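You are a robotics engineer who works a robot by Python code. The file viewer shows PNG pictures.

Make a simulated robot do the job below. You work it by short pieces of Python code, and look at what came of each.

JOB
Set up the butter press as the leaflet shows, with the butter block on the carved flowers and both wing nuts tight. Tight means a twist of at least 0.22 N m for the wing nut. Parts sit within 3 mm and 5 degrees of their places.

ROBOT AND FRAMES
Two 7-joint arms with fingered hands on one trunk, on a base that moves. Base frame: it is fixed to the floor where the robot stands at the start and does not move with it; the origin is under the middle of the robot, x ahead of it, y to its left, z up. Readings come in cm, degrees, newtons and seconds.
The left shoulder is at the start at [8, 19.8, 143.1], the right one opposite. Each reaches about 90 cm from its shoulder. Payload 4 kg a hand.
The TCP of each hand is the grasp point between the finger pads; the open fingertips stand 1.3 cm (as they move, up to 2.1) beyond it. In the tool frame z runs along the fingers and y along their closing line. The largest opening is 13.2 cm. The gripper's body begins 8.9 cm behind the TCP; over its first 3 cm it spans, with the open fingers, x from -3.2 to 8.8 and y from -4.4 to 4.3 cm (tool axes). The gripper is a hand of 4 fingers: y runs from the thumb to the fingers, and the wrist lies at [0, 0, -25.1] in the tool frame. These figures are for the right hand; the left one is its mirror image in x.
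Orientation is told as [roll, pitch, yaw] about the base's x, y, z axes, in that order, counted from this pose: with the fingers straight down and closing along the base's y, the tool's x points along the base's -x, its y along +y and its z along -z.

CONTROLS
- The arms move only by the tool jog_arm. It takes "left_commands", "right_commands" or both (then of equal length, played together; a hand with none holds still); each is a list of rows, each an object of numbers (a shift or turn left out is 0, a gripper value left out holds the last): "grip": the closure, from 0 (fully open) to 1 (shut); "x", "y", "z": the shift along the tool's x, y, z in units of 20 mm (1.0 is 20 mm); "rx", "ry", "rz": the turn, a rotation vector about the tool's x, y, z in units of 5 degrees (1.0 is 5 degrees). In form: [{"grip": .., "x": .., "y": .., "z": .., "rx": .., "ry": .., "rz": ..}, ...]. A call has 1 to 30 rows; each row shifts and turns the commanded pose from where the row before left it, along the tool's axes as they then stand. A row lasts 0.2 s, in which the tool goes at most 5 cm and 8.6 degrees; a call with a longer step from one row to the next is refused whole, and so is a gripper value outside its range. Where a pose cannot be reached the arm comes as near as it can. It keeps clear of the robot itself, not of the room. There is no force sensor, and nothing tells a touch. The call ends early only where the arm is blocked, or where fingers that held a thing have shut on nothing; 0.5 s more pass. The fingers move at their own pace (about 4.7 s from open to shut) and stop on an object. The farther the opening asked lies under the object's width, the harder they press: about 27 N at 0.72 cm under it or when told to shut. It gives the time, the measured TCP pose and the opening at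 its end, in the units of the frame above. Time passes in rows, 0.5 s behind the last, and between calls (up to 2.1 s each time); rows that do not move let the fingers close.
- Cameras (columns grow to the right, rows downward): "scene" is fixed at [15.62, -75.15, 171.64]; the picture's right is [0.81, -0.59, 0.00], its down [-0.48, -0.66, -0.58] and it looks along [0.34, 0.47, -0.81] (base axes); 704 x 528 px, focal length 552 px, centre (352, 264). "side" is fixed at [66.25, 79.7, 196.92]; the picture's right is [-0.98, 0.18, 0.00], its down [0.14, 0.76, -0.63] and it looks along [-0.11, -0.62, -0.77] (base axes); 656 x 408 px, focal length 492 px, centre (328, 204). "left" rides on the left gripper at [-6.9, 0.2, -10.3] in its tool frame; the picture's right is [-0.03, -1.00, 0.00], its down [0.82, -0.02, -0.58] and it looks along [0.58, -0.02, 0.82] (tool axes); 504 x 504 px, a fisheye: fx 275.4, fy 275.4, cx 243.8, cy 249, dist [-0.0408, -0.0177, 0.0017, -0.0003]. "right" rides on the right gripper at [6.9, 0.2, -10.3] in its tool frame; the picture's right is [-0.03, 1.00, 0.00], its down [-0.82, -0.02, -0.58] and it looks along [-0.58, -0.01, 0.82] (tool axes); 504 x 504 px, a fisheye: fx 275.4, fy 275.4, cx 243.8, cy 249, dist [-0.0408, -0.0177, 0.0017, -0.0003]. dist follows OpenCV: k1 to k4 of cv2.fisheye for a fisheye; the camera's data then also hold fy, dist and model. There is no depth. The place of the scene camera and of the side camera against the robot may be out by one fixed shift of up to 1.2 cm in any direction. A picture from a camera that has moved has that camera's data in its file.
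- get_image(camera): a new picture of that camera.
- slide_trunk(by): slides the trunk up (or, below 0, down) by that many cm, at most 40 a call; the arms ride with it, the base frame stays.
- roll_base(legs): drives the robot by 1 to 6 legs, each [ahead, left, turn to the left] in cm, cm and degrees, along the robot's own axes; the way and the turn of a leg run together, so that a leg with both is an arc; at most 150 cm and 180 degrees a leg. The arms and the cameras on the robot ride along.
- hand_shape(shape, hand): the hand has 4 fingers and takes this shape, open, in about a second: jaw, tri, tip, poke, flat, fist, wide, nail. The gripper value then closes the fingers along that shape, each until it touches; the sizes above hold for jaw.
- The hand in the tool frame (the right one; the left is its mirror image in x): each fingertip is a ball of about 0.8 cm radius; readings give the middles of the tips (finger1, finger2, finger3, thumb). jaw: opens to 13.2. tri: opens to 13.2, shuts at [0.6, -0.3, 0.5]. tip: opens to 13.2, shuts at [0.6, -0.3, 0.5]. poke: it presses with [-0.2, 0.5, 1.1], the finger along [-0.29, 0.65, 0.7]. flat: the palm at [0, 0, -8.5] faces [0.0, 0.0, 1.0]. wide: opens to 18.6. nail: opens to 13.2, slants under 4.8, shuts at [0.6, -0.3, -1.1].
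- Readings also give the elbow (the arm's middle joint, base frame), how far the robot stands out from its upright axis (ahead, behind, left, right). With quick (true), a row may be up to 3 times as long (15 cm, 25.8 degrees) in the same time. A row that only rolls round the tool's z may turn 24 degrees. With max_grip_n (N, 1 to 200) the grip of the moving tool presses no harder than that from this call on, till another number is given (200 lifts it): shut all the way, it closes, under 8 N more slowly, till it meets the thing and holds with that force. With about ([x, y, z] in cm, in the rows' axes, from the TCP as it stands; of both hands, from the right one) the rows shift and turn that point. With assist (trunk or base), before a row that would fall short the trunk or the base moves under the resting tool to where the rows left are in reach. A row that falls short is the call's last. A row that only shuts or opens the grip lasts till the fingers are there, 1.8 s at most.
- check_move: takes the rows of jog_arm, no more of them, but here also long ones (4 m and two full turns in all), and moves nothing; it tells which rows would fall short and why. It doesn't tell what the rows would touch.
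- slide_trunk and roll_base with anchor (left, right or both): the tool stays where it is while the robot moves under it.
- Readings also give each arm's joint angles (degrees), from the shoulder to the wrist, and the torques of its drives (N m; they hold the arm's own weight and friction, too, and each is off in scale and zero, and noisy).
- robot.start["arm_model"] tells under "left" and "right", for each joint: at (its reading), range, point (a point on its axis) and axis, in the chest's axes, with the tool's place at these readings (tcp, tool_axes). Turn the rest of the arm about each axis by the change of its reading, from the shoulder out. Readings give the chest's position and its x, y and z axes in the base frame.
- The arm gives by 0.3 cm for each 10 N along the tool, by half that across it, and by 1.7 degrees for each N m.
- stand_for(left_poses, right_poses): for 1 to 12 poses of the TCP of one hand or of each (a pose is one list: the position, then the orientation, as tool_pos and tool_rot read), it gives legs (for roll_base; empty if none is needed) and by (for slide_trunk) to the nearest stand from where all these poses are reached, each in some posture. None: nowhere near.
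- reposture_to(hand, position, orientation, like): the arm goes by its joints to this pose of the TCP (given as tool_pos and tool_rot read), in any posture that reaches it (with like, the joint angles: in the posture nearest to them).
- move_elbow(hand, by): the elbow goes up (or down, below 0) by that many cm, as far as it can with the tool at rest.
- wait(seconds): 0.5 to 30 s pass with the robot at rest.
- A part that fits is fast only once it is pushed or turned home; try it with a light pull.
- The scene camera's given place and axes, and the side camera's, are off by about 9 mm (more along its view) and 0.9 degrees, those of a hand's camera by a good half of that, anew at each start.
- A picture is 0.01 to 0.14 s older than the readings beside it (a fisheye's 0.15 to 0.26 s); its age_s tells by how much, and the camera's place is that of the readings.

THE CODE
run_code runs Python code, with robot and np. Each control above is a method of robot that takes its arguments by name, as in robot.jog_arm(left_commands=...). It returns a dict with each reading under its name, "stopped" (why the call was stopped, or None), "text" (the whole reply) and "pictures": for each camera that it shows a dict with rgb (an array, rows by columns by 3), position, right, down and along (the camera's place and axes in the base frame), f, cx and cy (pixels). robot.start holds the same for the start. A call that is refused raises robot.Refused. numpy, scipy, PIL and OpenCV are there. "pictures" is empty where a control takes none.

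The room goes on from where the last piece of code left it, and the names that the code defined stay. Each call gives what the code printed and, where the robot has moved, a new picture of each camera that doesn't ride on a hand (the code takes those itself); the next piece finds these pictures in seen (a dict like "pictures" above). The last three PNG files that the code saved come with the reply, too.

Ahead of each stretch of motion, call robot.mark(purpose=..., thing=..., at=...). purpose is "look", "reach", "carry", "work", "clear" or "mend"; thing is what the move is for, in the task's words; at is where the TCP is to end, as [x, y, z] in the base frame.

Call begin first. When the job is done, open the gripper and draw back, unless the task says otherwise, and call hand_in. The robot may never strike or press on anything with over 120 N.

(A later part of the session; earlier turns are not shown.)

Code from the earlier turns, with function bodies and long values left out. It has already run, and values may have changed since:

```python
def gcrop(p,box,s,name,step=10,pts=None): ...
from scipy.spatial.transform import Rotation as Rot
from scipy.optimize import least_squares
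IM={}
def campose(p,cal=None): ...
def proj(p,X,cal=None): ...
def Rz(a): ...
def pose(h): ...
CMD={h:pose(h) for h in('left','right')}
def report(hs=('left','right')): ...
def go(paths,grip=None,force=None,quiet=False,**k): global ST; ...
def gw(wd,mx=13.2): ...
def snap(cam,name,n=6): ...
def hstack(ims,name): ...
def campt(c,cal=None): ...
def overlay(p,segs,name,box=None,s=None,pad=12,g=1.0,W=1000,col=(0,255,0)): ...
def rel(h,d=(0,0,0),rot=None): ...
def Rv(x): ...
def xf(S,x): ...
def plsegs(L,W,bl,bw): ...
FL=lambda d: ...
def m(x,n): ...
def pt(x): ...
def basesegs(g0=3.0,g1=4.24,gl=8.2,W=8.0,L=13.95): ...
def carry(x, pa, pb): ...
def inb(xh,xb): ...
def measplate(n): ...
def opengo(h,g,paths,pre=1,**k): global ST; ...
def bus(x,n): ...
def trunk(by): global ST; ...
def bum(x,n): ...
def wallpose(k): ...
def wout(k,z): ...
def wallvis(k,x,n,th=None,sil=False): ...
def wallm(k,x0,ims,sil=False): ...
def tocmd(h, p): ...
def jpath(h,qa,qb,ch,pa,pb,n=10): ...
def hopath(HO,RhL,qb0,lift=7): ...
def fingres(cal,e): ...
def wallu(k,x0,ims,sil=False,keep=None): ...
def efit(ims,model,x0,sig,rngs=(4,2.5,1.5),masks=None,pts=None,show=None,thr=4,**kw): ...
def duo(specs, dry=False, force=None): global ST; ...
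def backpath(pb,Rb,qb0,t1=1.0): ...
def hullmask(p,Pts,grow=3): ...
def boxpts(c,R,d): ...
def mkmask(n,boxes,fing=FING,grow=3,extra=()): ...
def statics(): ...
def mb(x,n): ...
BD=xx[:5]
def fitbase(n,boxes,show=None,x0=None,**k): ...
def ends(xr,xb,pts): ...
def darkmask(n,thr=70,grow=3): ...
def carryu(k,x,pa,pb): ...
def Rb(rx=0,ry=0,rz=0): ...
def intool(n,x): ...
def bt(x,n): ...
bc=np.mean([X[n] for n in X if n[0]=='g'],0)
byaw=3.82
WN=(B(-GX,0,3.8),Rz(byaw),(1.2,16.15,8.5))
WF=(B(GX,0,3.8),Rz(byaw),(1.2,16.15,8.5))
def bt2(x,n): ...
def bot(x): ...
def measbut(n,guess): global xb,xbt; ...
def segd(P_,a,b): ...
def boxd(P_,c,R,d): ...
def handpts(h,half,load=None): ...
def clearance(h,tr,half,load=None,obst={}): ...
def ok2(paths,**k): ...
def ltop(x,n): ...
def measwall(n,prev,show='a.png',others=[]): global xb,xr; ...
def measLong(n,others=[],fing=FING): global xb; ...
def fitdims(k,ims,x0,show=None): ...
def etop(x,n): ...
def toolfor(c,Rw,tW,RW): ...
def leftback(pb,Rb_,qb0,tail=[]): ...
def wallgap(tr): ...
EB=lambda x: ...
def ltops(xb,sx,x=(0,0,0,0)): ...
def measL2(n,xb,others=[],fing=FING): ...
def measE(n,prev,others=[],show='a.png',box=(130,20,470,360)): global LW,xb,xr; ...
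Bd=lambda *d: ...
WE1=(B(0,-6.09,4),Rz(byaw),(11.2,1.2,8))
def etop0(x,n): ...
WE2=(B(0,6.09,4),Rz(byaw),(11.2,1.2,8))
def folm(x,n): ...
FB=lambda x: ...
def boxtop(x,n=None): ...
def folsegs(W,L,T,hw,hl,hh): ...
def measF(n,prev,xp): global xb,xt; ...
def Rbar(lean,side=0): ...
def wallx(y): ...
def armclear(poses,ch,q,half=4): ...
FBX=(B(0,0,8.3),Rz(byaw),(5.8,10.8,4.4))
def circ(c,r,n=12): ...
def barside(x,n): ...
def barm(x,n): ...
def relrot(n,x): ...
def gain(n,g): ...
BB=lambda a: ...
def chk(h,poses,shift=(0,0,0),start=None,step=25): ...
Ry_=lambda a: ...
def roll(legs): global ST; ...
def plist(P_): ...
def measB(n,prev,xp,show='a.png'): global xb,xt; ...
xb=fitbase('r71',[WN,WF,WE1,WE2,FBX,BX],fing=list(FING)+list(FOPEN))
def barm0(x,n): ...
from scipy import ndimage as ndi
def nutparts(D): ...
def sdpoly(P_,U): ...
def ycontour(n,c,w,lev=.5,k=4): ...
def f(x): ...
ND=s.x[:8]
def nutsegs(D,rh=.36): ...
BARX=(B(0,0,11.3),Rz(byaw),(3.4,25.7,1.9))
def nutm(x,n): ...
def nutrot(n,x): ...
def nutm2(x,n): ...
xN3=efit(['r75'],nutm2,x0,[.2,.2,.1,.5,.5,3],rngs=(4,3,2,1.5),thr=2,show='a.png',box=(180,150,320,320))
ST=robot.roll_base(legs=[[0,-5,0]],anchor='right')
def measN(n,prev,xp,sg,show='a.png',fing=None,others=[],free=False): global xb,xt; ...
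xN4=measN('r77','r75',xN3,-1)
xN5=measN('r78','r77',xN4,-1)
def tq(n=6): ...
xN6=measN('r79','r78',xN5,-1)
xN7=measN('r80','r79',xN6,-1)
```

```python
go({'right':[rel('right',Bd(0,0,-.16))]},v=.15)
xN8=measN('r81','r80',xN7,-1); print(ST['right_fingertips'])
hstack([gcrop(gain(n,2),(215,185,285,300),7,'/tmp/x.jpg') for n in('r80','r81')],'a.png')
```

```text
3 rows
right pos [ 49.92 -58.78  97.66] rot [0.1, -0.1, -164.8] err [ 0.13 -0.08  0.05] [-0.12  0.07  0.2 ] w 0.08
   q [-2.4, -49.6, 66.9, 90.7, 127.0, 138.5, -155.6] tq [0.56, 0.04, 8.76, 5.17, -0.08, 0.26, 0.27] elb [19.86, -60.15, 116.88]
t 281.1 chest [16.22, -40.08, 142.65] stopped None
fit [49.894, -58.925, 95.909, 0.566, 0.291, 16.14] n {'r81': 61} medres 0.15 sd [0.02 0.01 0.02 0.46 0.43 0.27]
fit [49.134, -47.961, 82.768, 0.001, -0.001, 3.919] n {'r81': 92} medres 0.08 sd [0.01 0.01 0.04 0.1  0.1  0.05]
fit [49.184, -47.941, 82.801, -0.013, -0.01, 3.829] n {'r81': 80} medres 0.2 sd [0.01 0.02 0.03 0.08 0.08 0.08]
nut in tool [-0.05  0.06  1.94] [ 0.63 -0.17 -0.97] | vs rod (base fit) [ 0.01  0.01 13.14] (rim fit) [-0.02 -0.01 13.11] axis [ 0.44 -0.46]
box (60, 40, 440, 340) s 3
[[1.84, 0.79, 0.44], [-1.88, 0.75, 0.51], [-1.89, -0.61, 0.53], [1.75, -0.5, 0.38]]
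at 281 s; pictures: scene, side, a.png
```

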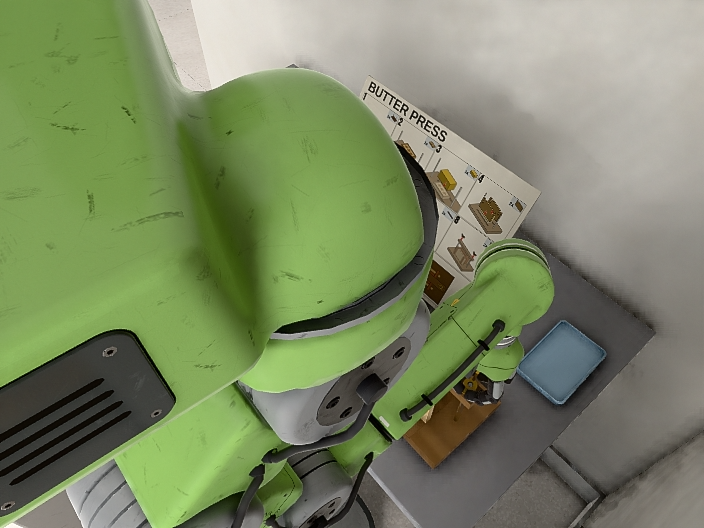

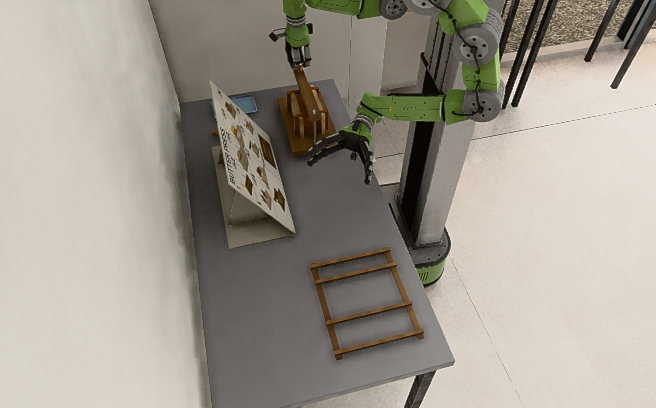

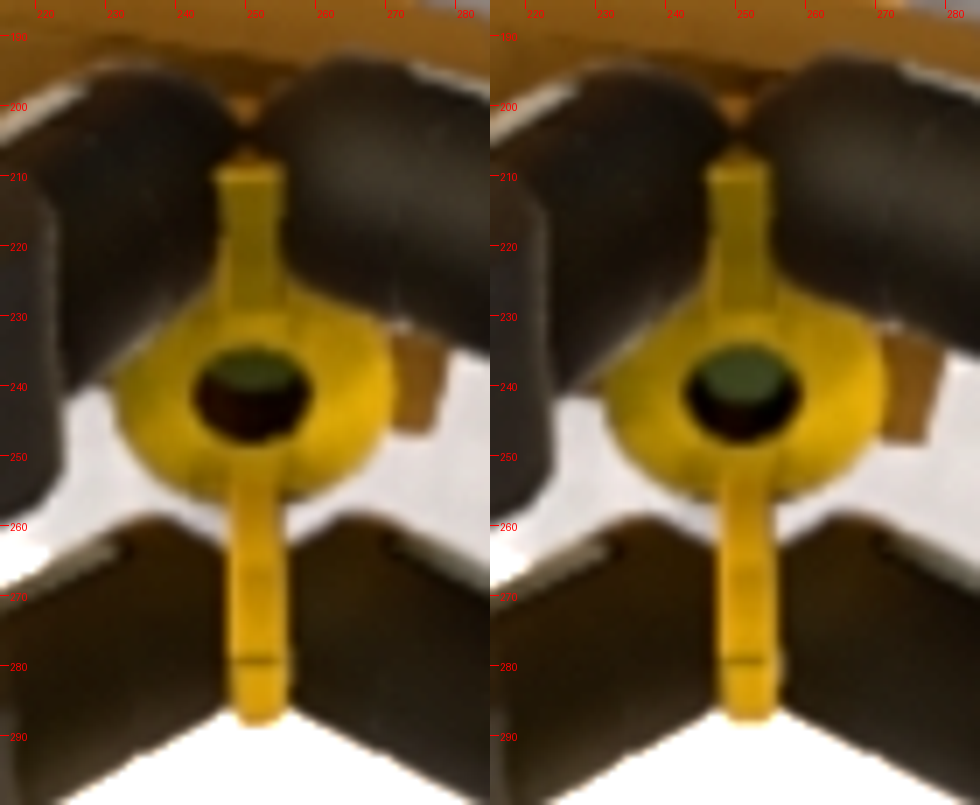

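```python
NI=81; xn=xN8; zprev=13.13
def meas(sg,**k):
    global NI,xn
    NI+=1; xn=measN(f'r{NI}',f'r{NI-1}',xn,sg,**k); return (inb(xn,xb)[0][2]+inb(xn,xt)[0][2])/2
def zoom(ns,name='b.png'): hstack([gcrop(gain(f'r{n}',2),(205,180,295,305),6,'/tmp/x.jpg') for n in ns],name)
for i in range(3):
    go({'right':[rel('right',Bd(0,0,-.2))]},v=.2)
    z=meas(-1); t3=ST['right_joint torques'][2]
    if t3<7.9 or zprev-z<.12: break
    zprev=z
zoom([NI-2,NI-1,NI])
```

```text
3 rows
right pos [ 50.08 -58.88  97.53] rot [0.1, -0.1, -164.9] err [ 0.29 -0.18  0.12] [-0.12  0.07  0.1 ] w 0.08
   q [-2.4, -49.4, 66.6, 90.7, 127.2, 138.2, -155.4] tq [0.44, 0.14, 7.91, 4.41, 0.09, 0.27, 0.23] elb [19.86, -60.15, 116.88]
t 281.8 chest [16.2, -40.09, 142.65] stopped None
fit [49.871, -58.963, 95.556, 0.811, -1.217, 15.683] n {'r82': 59} medres 0.3 sd [0.02 0.01 0.02 0.46 0.41 0.28]
fit [49.106, -48.005, 82.639, -0.013, 0.007, 3.771] n {'r82': 93} medres 0.08 sd [0.01 0.01 0.04 0.1  0.1  0.05]
fit [49.145, -47.996, 82.661, -0.023, -0.011, 3.757] n {'r82': 83} medres 0.19 sd [0.01 0.02 0.02 0.08 0.08 0.08]
nut in tool [-0.07  0.06  1.95] [ 0.92  1.3  -0.53] | vs rod (base fit) [ 0.04  0.01 12.91] (rim fit) [ 0.01  0.   12.89] axis [-0.95 -1.11]
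box (60, 40, 440, 340) s 3
3 rows
right pos [ 50.08 -58.88  97.51] rot [0.3, 0.0, -164.8] err [ 0.29 -0.18  0.3 ] [-0.29 -0.08  0.2 ] w 0.12
   q [-2.3, -49.2, 66.5, 90.6, 127.3, 138.0, -155.3] tq [-0.06, -1.14, 6.87, 3.28, 0.28, 0.32, 0.2] elb [19.75, -60.49, 116.85]
t 282.6 chest [16.18, -40.05, 142.63] stopped None
fit [49.859, -58.93, 95.553, 0.839, -1.87, 15.863] n {'r83': 57} medres 0.23 sd [0.02 0.01 0.02 0.46 0.4  0.27]
fit [49.114, -47.972, 82.657, -0.011, 0.004, 3.763] n {'r83': 92} medres 0.05 sd [0.01 0.01 0.05 0.1  0.1  0.05]
fit [49.151, -47.955, 82.675, -0.024, -0.013, 3.695] n {'r83': 83} medres 0.19 sd [0.01 0.02 0.02 0.08 0.08 0.08]
nut in tool [-0.08  0.06  1.95] [ 0.99  1.84 -0.75] | vs rod (base fit) [ 0.02  0.01 12.89] (rim fit) [ 0.   -0.   12.87] axis [-1.57 -1.32]
box (60, 40, 440, 340) s 3
at 283 s; pictures: scene, side, a.png, b.png
```

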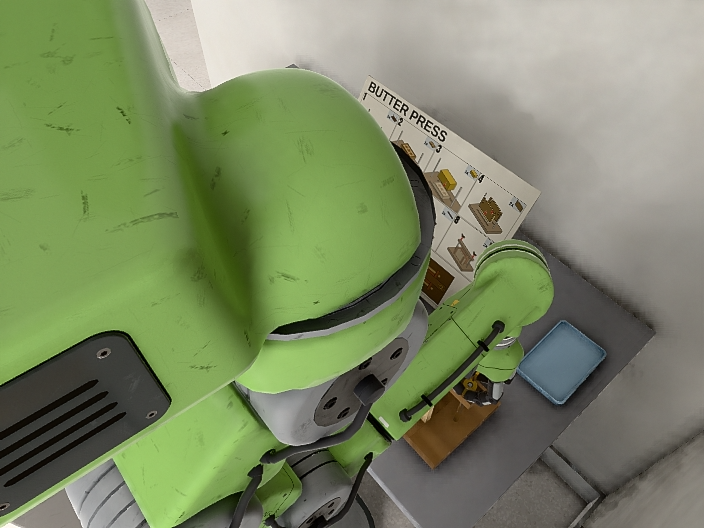

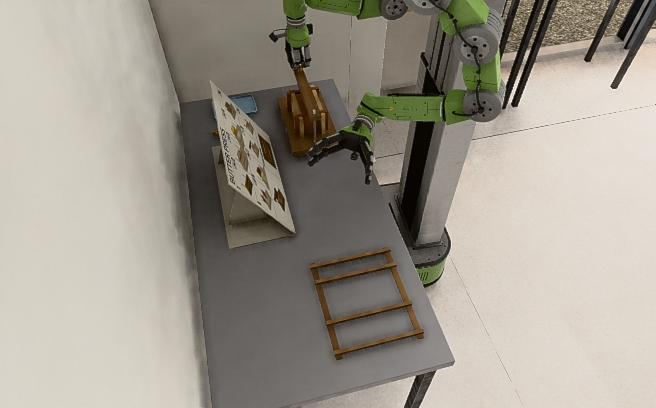

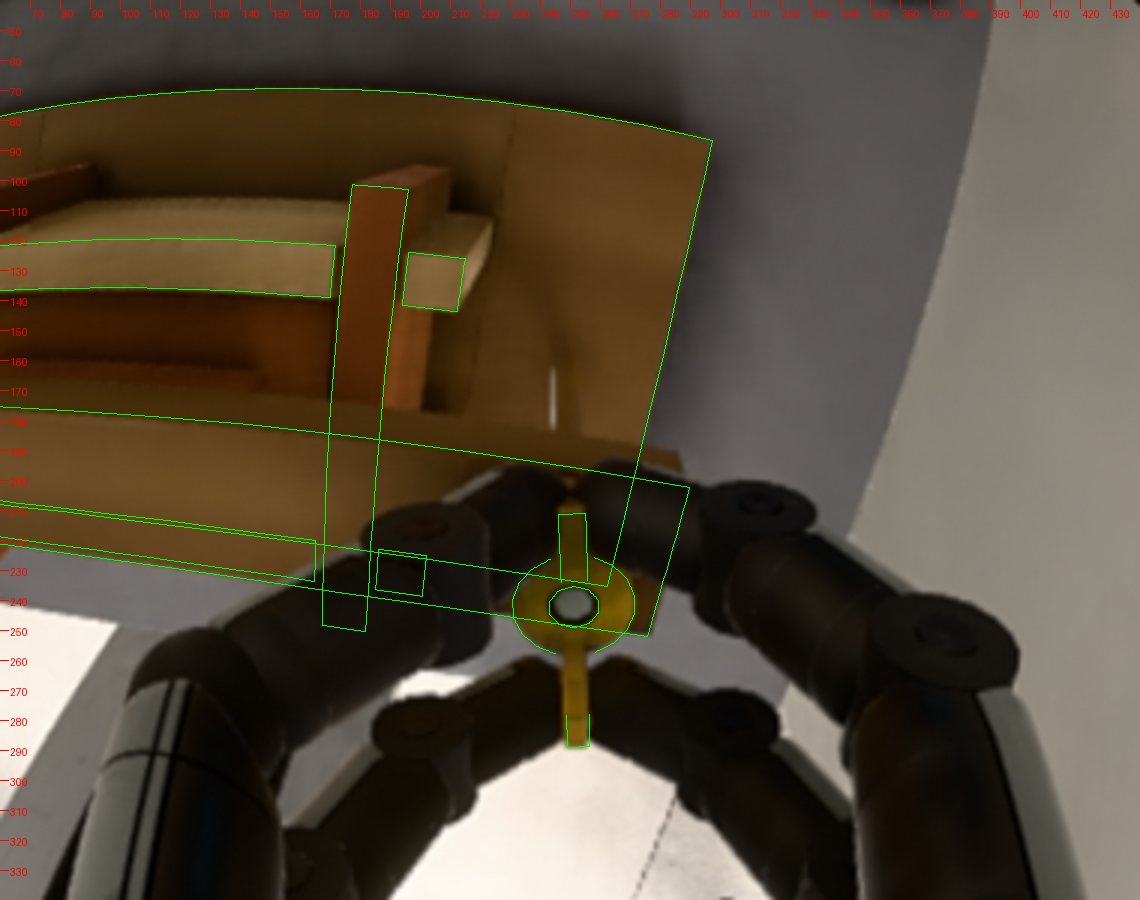

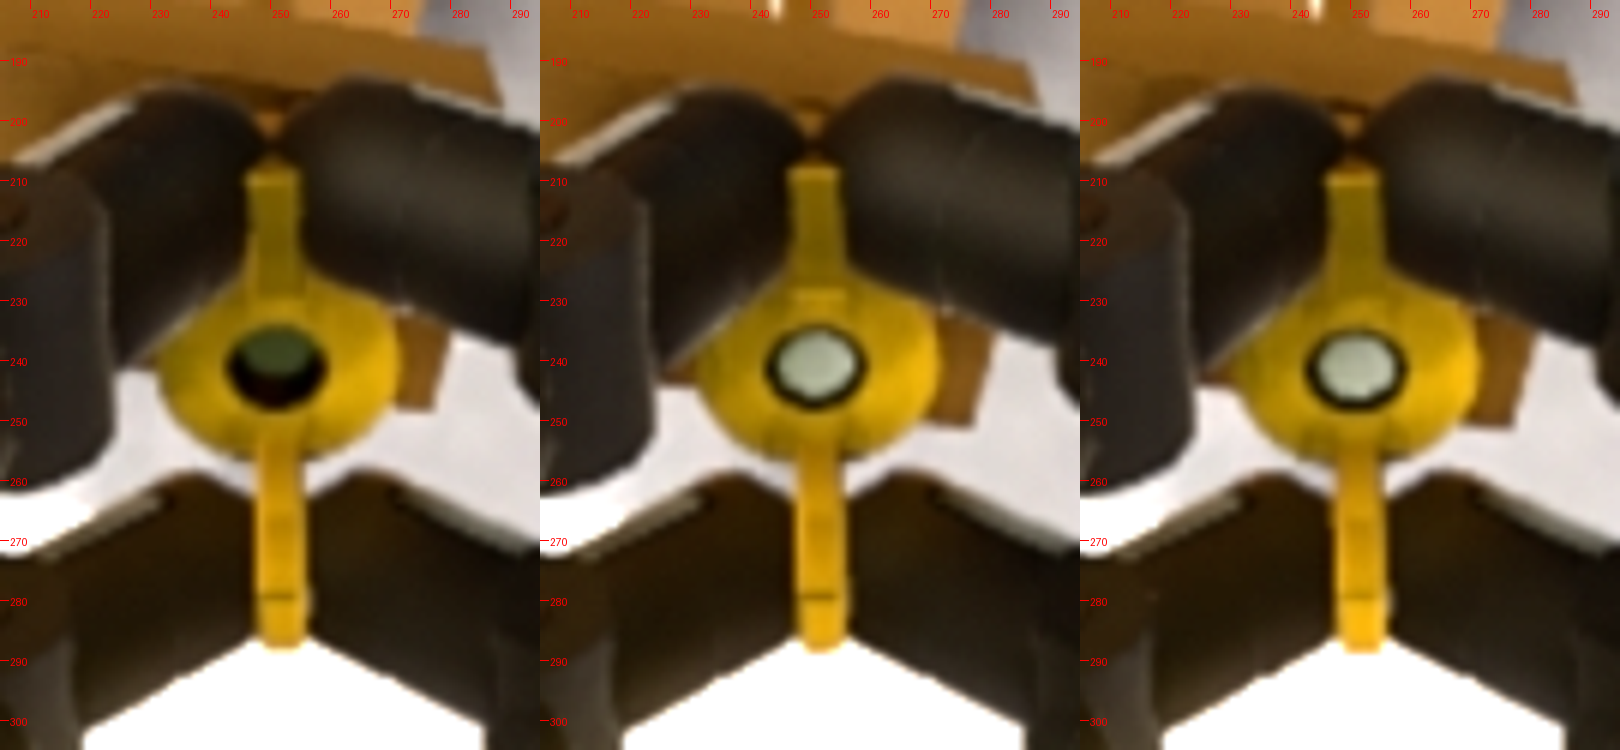

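```python
def twrows(deg,dz=0,rate=18):
    n=max(1,int(np.ceil(abs(deg)/rate)))
    if n>=4:
        n+=1; u=np.r_[.5,np.ones(n-2),.5]
    else: u=np.ones(n)
    u=u/u.sum()
    return [dict({'rz':float(deg*a/5)},**({'z':float(dz*a/2)} if dz else {})) for a in u]
def play(rows,force=None,h='right'):
    global ST
    kw={h+'_commands':rows}
    if force: kw['max_grip_n']=force
    ST=robot.jog_arm(**kw)
    p_,R_=CMD[h]
    for r in rows:
        p_=p_+R_@np.array([r.get(k,0) for k in 'xyz'])*2; R_=R_@Rot.from_rotvec(np.radians([r.get(k,0)*5 for k in('rx','ry','rz')])).as_matrix()
    CMD[h]=(p_,R_); report([h]); print('   tips',ST[h+'_fingertips'],[ST[k] for k in ST if 'allow' in k])
    if ST['stopped']: CMD[h]=pose(h); print(ST['text'].split('\n')[-1]); raise RuntimeError('stopped')
play(twrows(165,rate=14))
xn=xN8; NI=83
def meas(sg,ref='r81',xr_=None,**k):
    global NI,xn
    NI+=1; xn=measN(f'r{NI}',ref,xN8 if xr_ is None else xr_,sg,**k); return (inb(xn,xb)[0][2]+inb(xn,xt)[0][2])/2
z=meas(-1); zoom([83,NI])
```

```text
right pos [ 49.85 -58.95  97.36] rot [0.0, -0.1, 30.1] err [ 0.06 -0.25  0.15] [ 0.05 -0.09  0.1 ] w 0.12
   q [-2.1, -31.9, 39.1, 108.9, 111.9, 157.3, -6.0] tq [-1.3, 1.78, 7.03, 4.05, 1.13, 0.94, 0.24] elb [21.0, -59.93, 112.47]
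t 285.6 chest [15.93, -40.27, 142.93] stopped None
   tips [[1.79, 0.71, 0.37], [-1.73, 0.8, 0.36], [-1.89, -0.61, 0.53], [1.73, -0.74, 0.43]] [[180.0, -190.0]]
fit [49.955, -59.037, 95.461, -0.051, -0.876, -148.682] n {'r84': 54} medres 0.3 sd [0.02 0.02 0.02 0.46 0.43 0.25]
fit [49.454, -48.065, 82.814, 0.009, 0.006, 2.535] n {'r84': 96} medres 0.1 sd [0.01 0.01 0.06 0.1  0.1  0.05]
fit [49.501, -48.077, 82.807, 0.012, 0.007, 2.498] n {'r84': 58} medres 0.12 sd [0.02 0.03 0.04 0.08 0.08 0.1 ]
nut in tool [-0.09  0.05  1.94] [-0.09  0.88 -1.29] | vs rod (base fit) [ 0.01  0.02 12.65] (rim fit) [-0.03  0.03 12.66] axis [0.77 0.41]
box (60, 40, 440, 340) s 3
at 286 s; pictures: scene, side, a.png, b.png
```

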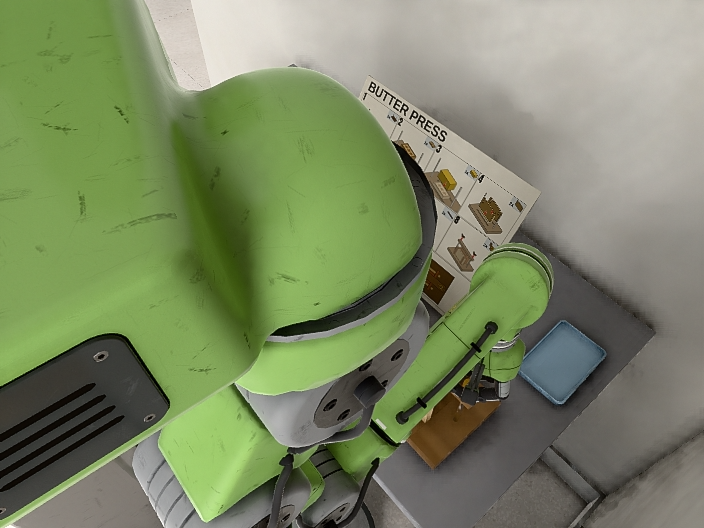

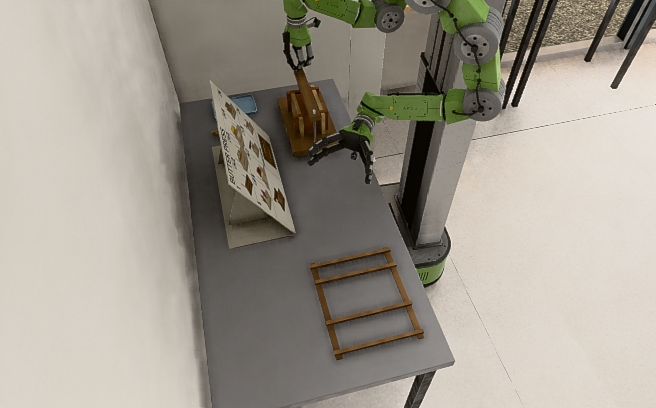

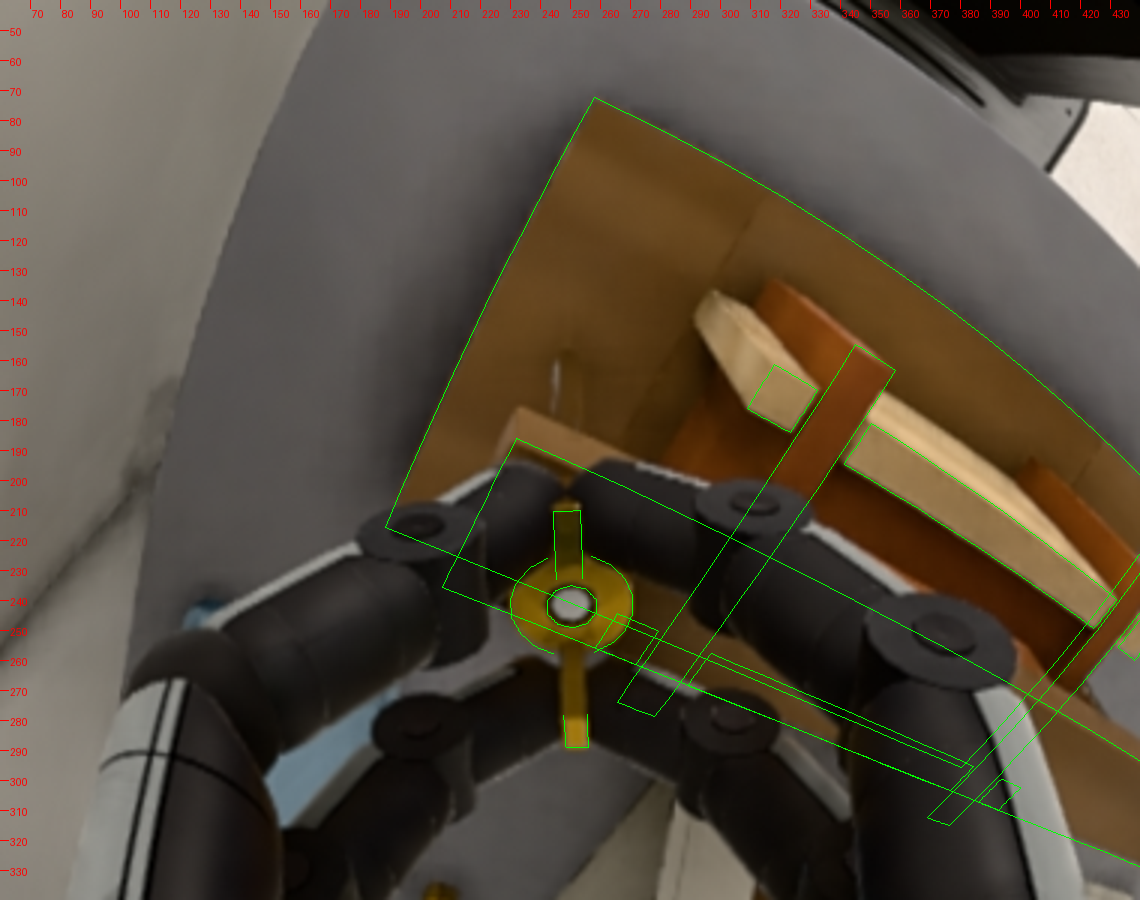

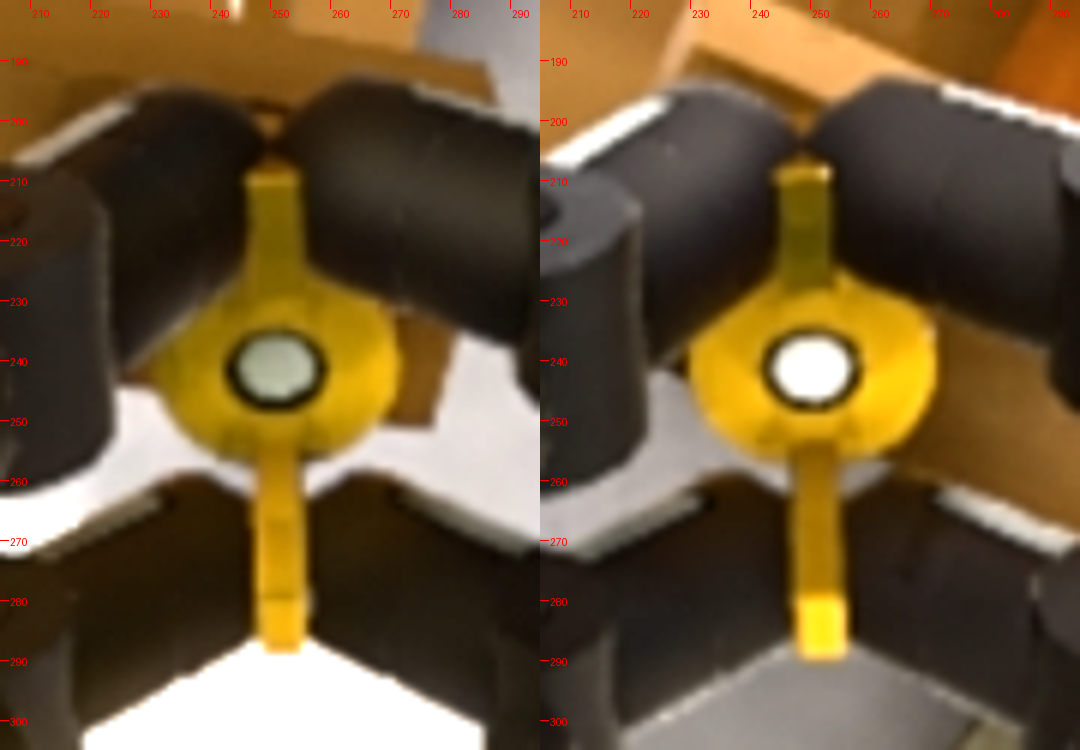

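```python
ps=snap('scene','s17',6); pd=snap('side','d16',6)
x_old=np.r_[bc,0,0,byaw]
S=lambda x:np.vstack([xf(basesegs(*BD),x)[8:],xf(barm(np.array([0,0,12.17,0,0,0]),0)[:4],x)])
hstack([overlay(IM['d15'],S(x_old),None,box=(270,50,350,165),s=7),overlay(pd,S(x_old),None,box=(270,50,350,165),s=7)],'a.png')
hstack([overlay(IM['s16'],S(x_old),None,box=(395,360,515,475),s=6),overlay(ps,S(x_old),None,box=(395,360,515,475),s=6)],'b.png')
def prof(n,u0):
    A=IM[n]['rgb'].astype(float); v=np.arange(228,262)
    P_=np.array([ndi.map_coordinates(A[...,c],[np.repeat(v,3),np.tile([u0-1.5,u0-.5,u0+.5],len(v))],order=1).reshape(-1,3).mean(1) for c in range(3)])
    print(n); print(' v',v); print(' R',P_[0].round().astype(int)); print(' B',P_[2].round().astype(int))
np.set_printoptions(linewidth=200)
prof('r81',251); prof('r82',251); prof('r83',251); prof('r84',250.3)
```

```text
box (270, 50, 350, 165) s 7
box (270, 50, 350, 165) s 7
box (395, 360, 515, 475) s 6
box (395, 360, 515, 475) s 6
r81
 v [228 229 230 231 232 233 234 235 236 237 238 239 240 241 242 243 244 245 246 247 248 249 250 251 252 253 254 255 256 257 258 259 260 261]
 R [63 70 80 85 83 72 51 36 30 30 30 30 31 28 18 10  8  9  9 18 47 81 85 85 84 83 81 81 82 85 88 90 93 96]
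 B [ 0  0  4  5  8 10  6  8 12 14 15 15 16 14  5  0  0  0  0  0  0 12  5  2  1  0  0  0  1  2  2  3  3  3]
r82
 v [228 229 230 231 232 233 234 235 236 237 238 239 240 241 242 243 244 245 246 247 248 249 250 251 252 253 254 255 256 257 258 259 260 261]
 R [80 89 86 87 85 73 52 56 69 79 80 82 84 85 87 90 85 68 34 22 51 85 89 86 84 80 78 78 81 83 86 89 92 96]
 B [ 4  6  2  4  7  8  7 30 54 67 70 72 73 74 76 78 73 56 18  0  0 12  6  2  2  0  0  0  1  2  2  3  3  4]
r83
 v [228 229 230 231 232 233 234 235 236 237 238 239 240 241 242 243 244 245 246 247 248 249 250 251 252 253 254 255 256 257 258 259 260 261]
 R [65 71 79 85 86 80 66 50 59 77 82 84 87 89 90 93 94 84 43 17 43 80 89 89 86 80 77 77 80 83 86 88 92 96]
 B [ 0  0  3  4  5  7  8 13 39 64 71 73 76 78 78 81 83 74 30  0  0 11  7  4  3  0  0  0  1  2  3  4  4  4]
r84
 v [228 229 230 231 232 233 234 235 236 237 238 239 240 241 242 243 244 245 246 247 248 249 250 251 252 253 254 255 256 257 258 259 260 261]
 R [ 77  95 106 109 110 100  76  58  90 129 136 140 142 143 143 146 149 139  89  48  65 112 116 111 100  81  70  66  69  71  73  74  77  79]
 B [  2   7   9   6   8   9   7  17  69 117 126 129 131 131 132 134 137 127  73  16   2  19   9   6   4   0   0   0   0   2   3   2   4   3]
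at 286 s; pictures: a.png, b.png
```

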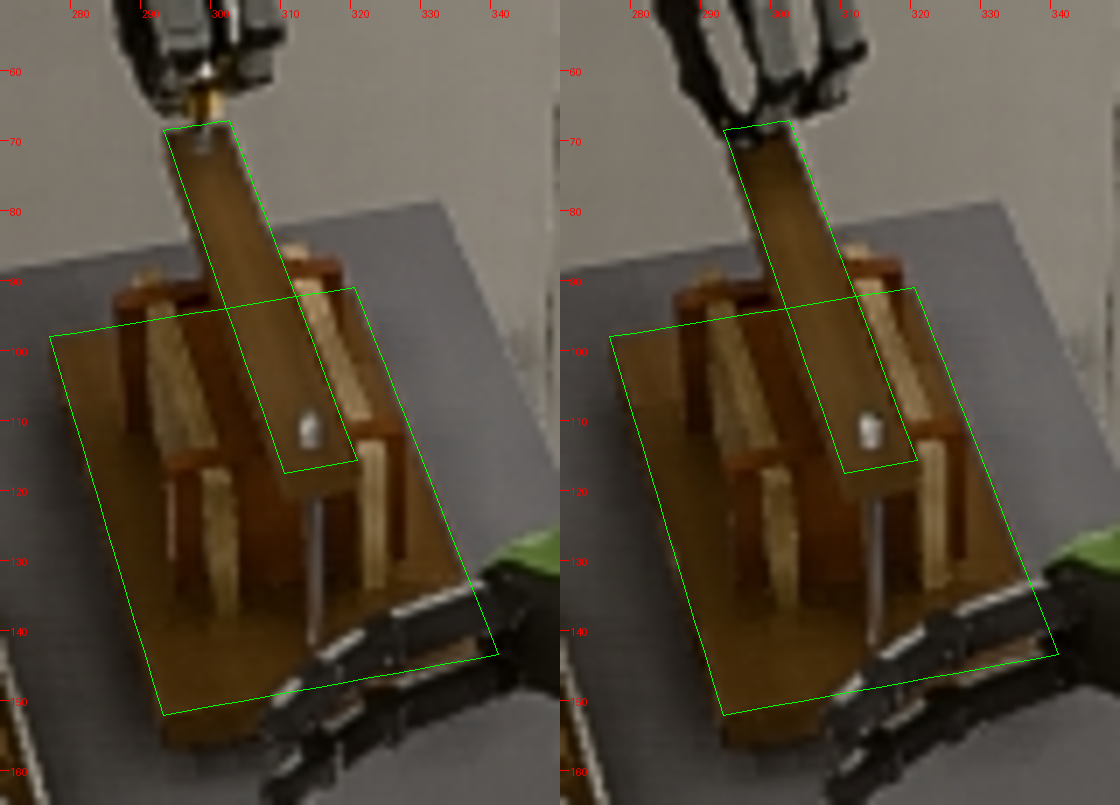

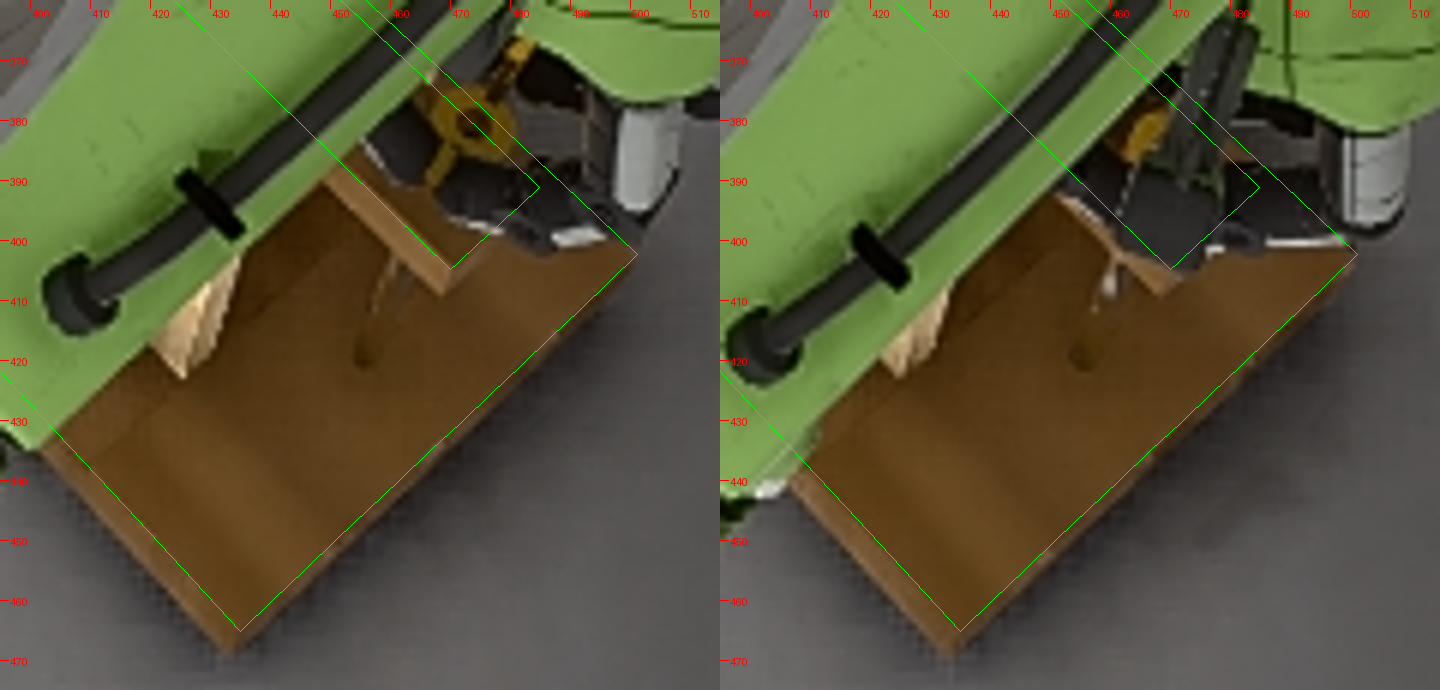

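```python
def shiftrow(d):
    v=CMD['right'][1].T@np.array(d,float)/2; return [dict(zip('xyz',map(float,v)))]
play(shiftrow([-.04,-.08,-.02])+twrows(160,rate=14))
z=meas(-1); zoom([84,NI]); prof(f'r{NI}',250.5)
```

```text
right pos [ 49.93 -58.81  97.47] rot [0.1, -0.1, -130.1] err [ 0.18 -0.03  0.28] [-0.14 -0.01 -0.1 ] w 0.12
   q [-2.3, -27.8, 31.9, 113.0, 109.2, 160.2, 151.5] tq [0.87, 1.31, 6.7, 3.9, -0.22, 0.0, 0.23] elb [21.33, -59.96, 111.74]
t 288.8 chest [16.12, -40.08, 143.23] stopped None
   tips [[1.79, 0.71, 0.37], [-1.73, 0.8, 0.36], [-1.89, -0.61, 0.53], [1.78, -0.71, 0.4]] [[20.0, -350.0]]
fit [49.864, -58.962, 95.558, 0.208, -1.653, 51.642] n {'r85': 45} medres 0.27 sd [0.02 0.02 0.02 0.49 0.42 0.28]
fit [49.539, -47.968, 82.827, 0.022, -0.014, 1.445] n {'r85': 72} medres 0.13 sd [0.01 0.04 0.09 0.1  0.1  0.08]
fit [49.592, -47.982, 82.767, 0.015, -0.059, 1.347] n {'r85': 112} medres 0.25 sd [0.01 0.01 0.02 0.08 0.08 0.06]
nut in tool [-0.07  0.05  1.94] [ 0.17  1.74 -1.64] | vs rod (base fit) [ 0.05  0.01 12.74] (rim fit) [ 0.03  0.02 12.79] axis [-0.86 -1.43]
box (60, 40, 440, 340) s 3
r85
 v [228 229 230 231 232 233 234 235 236 237 238 239 240 241 242 243 244 245 246 247 248 249 250 251 252 253 254 255 256 257 258 259 260 261]
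 R [ 56  65  79  88  91  88  77  53  50  72  98 105 108 109 109 110 111 110  96  63  54  87  98  97  91  80  73  72  76  80  84  88  93  98]
 B [ 0  0  3  4  5  6  7  2 19 52 83 91 94 95 95 95 96 95 80 37  6 13  8  5  3  0  0  0  1  2  3  4  4  5]
at 289 s; pictures: scene, side, a.png, b.png
```

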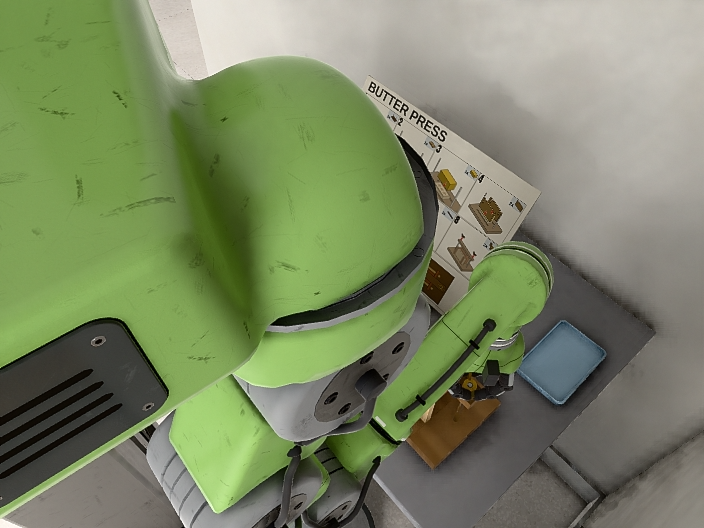

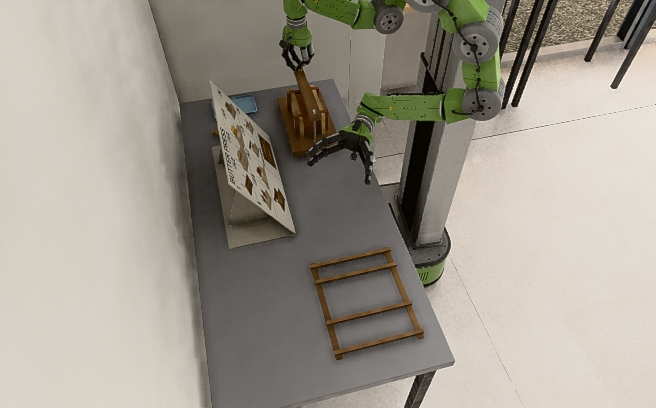

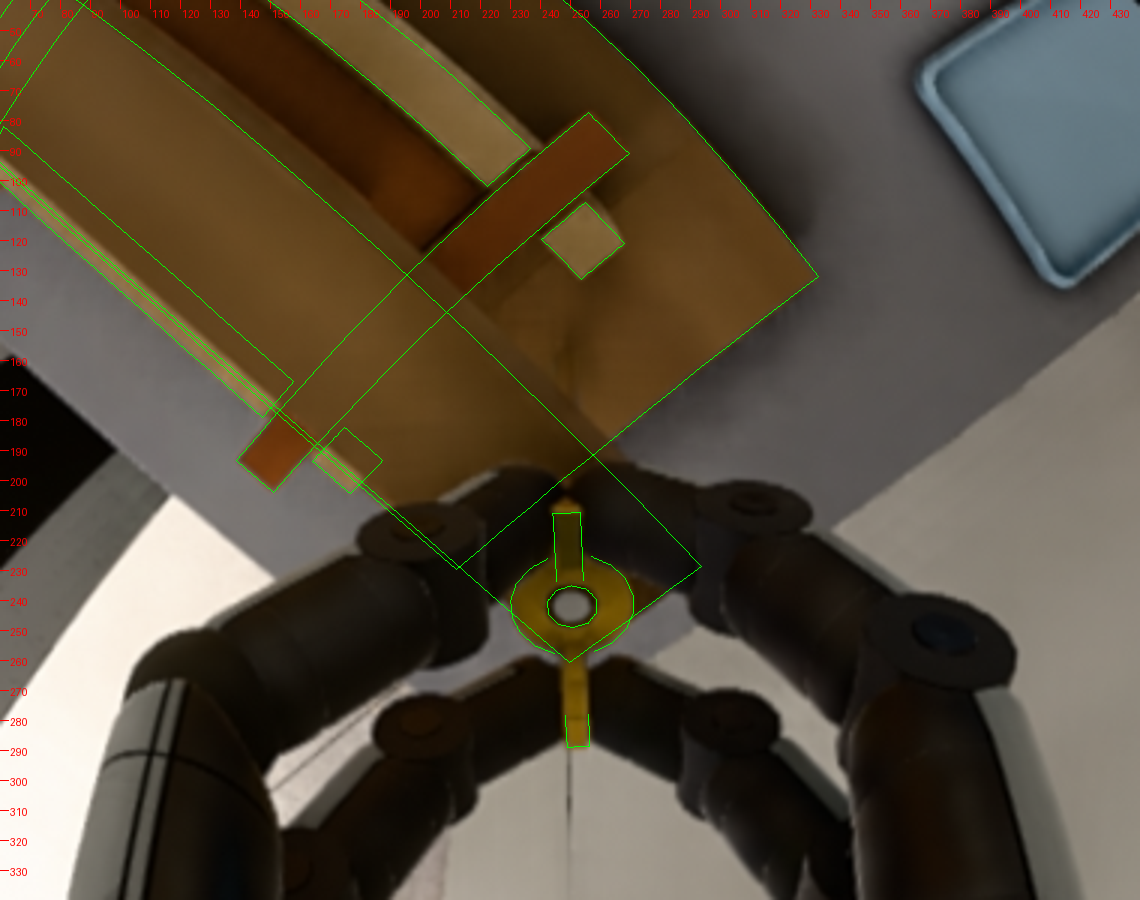

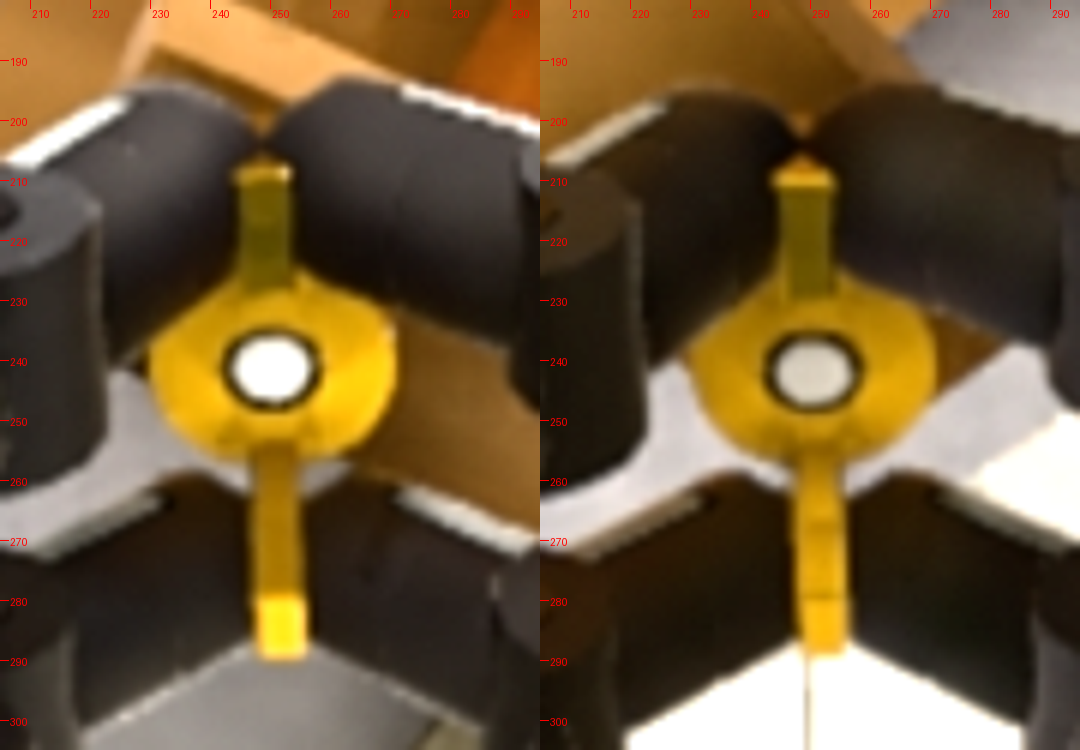

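```python
def pressfit(sn,dn,x0=None,show=None):
    def m(x,n):
        xx=np.r_[x[0],x[1],bc[2],0,0,x[2]]; w,l=8.0,14.0
        R_=np.array(basesegs(*BD))[8:]; w=np.abs(R_[...,0]).max(); l=np.abs(R_[...,1]).max()
        if n[0]=='s': S=[((-w,-l,0),(w-1,-l,0)),((-w,-l,0),(-w,-l+5,0))]
        else: S=[((w,-l,0),(w,l,0)),((w,l,0),(3,l,0)),((1.63,-6,12.17),(1.63,12.8,12.17)),((-1.63,-6,12.17),(-1.63,12.8,12.17)),((-w,-l,0),(-w,11,0))]
        return xf(np.array(S),xx)
    return efit([dn,sn],m,np.r_[bc[:2],byaw] if x0 is None else x0,[.5,.5,3],rngs=(3,2,1.5),thr=2,show=show)
pressfit('s16','d15'); pressfit('s17','d16')
snap('scene','s18',6); snap('side','d17',6); xp=pressfit('s18','d17',show='a.png')
```

```text
fit [49.277, -48.203, 3.924] n {'d15': 46, 's16': 28} medres 0.23 sd [0.03 0.02 0.15]
fit [49.219, -48.229, 3.661] n {'d16': 46, 's17': 25} medres 0.29 sd [0.03 0.02 0.16]
fit [49.235, -48.241, 3.558] n {'d17': 46, 's18': 24} medres 0.25 sd [0.03 0.02 0.15]
box (265, 66, 350, 163) s 11
at 289 s; pictures: a.png
```

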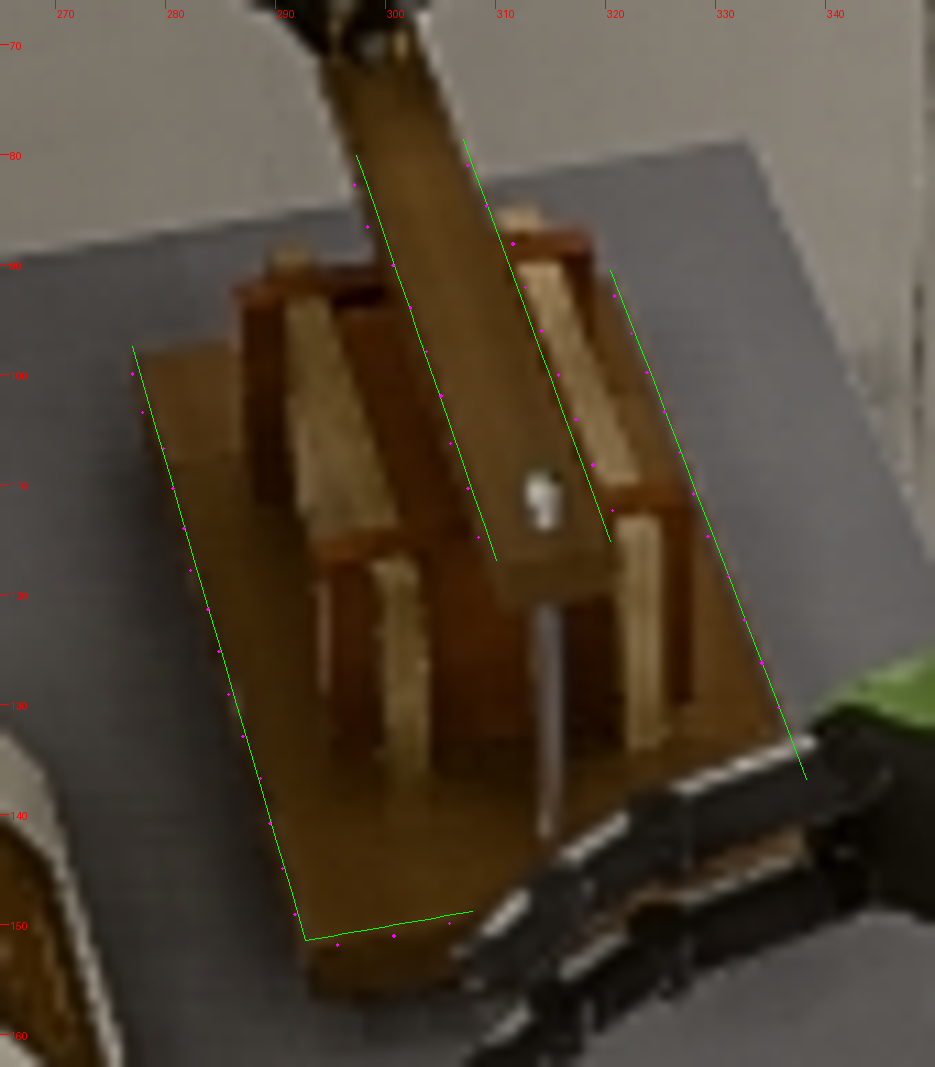

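```python
rows=[{'grip':gw(4.5)}]+twrows(-335,rate=23.5)
print(robot.check_move(right_commands=rows)['text'].split('\n')[0])
play(rows)
def measfree(sg,yaw,show='a.png',z0=None):
    # nut standing on its rod, fingers open; yaw = expected wing direction in the base frame
    global NI,xb,xt,xn
    NI+=1; n=f'r{NI}'; p=snap('right',n,8); tc,Rc=campt('right'); t,R=campose(p); D=R@Rc.T
    c=t+D@(np.array([0,0,1.85])-tc)
    # coarse start from the yellow silhouette
    C=ycontour(n,c+[0,0,1.2],56,.62)
    s=least_squares(lambda x:np.r_[np.min([sdpoly(proj(p,xf(P_,np.r_[x[:3],0,0,x[3]])),C) for P_ in nutparts(ND)],0),(x[2]-c[2])/.05],np.r_[c,yaw],loss='soft_l1')
    xn=efit([n],nutm2,np.r_[s.x[:3],0,0,s.x[3]],[.2,.2,.2,.3,.3,3],rngs=(3,2,1.5),thr=2,show=show,box=(180,170,320,310))
    fing=[np.array(q)*1.5 for q in([(100,880),(125,560),(260,430),(370,380),(420,420),(430,560),(340,640),(290,720),(370,880)],[(890,880),(890,520),(750,400),(620,375),(580,410),(570,560),(660,640),(700,720),(630,880)])]
    y0=np.r_[xn[:2]-(Rz(byaw)@[0,sg*11,0])[:2],bc[2],0,0,byaw]
    xb=efit([n],lambda x,n:xf(basesegs(*BD),x),y0,[.4,.4,.2,.12,.12,2],masks={n:mkmask(n,statics()+[WN,WF,WE1,WE2,FBX,BARX],fing=fing)},rngs=(6,4,2.5,1.5))
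    xt=efit([n],boxtop,xb,[.15,.15,.1,.1,.1,.4],rngs=(2.5,1.5,1.5),masks={n:mkmask(n,[FBX,BARX],fing=fing)})
    # height where the ray through the nut's hole meets the rod axis
    hc=xf([0,0,ND[1]],xn); a=xf([0,sg*11,0],xb); ax=Rv(xb[3:6])[:,2]; sol=np.linalg.lstsq(np.c_[hc-t,-ax],a-t,rcond=None)[0]
    rt=tc+D.T@(a+ax*(sol[1]-ND[1])-t)
    print('nut in tool',intool(n,xn)[0],nutrot(n,xn),'vs rod',inb(xn,xb)[0]-[0,sg*11,0],'| by ray: bottom z',round(sol[1]-ND[1],3),'in tool',rt)
    return (intool(n,xn)[0]+rt)/2
tN=measfree(-1,51.6)
```

```text
every row is in reach
right pos [ 49.91 -58.99  97.12] rot [0.1, -0.3, -155.2] err [ 0.16 -0.21 -0.07] [-0.22  0.23 -0.2 ] w 4.59
   q [-2.2, -55.7, 76.0, 82.2, 133.6, 129.0, -158.8] tq [0.02, 1.2, 10.35, 5.85, 0.13, -0.01, 0.21] elb [19.46, -60.16, 119.2]
t 294.5 chest [16.13, -40.12, 143.14] stopped None
   tips [[1.83, 3.12, 0.48], [-1.85, 3.03, 0.53], [-1.84, -3.11, 0.49], [1.84, -3.02, 0.51]] [[360.0, -20.0]]
fit [52.556, -57.642, 99.215, 0.121, -0.011, 62.954] n {'r86': 27} medres 0.33 sd [0.02 0.01 0.03 0.22 0.25 0.26]
box (180, 170, 320, 310) s 7
fit [51.332, -46.775, 82.724, -0.001, 0.001, 5.395] n {'r86': 6} medres 0.15 sd [0.08 0.09 0.16 0.1  0.1  0.92]
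fit [51.162, -46.728, 82.813, 0.004, 0.004, 5.237] n {'r86': 43} medres 0.43 sd [0.02 0.02 0.03 0.08 0.08 0.2 ]
nut in tool [ 2.97 -0.01 -2.07] [ -0.06   0.2  -38.19] vs rod [ 0.2   0.07 16.49] | by ray: bottom z 16.153 in tool [ 2.76 -0.02 -1.73]
at 294 s; pictures: scene, side, a.png
```

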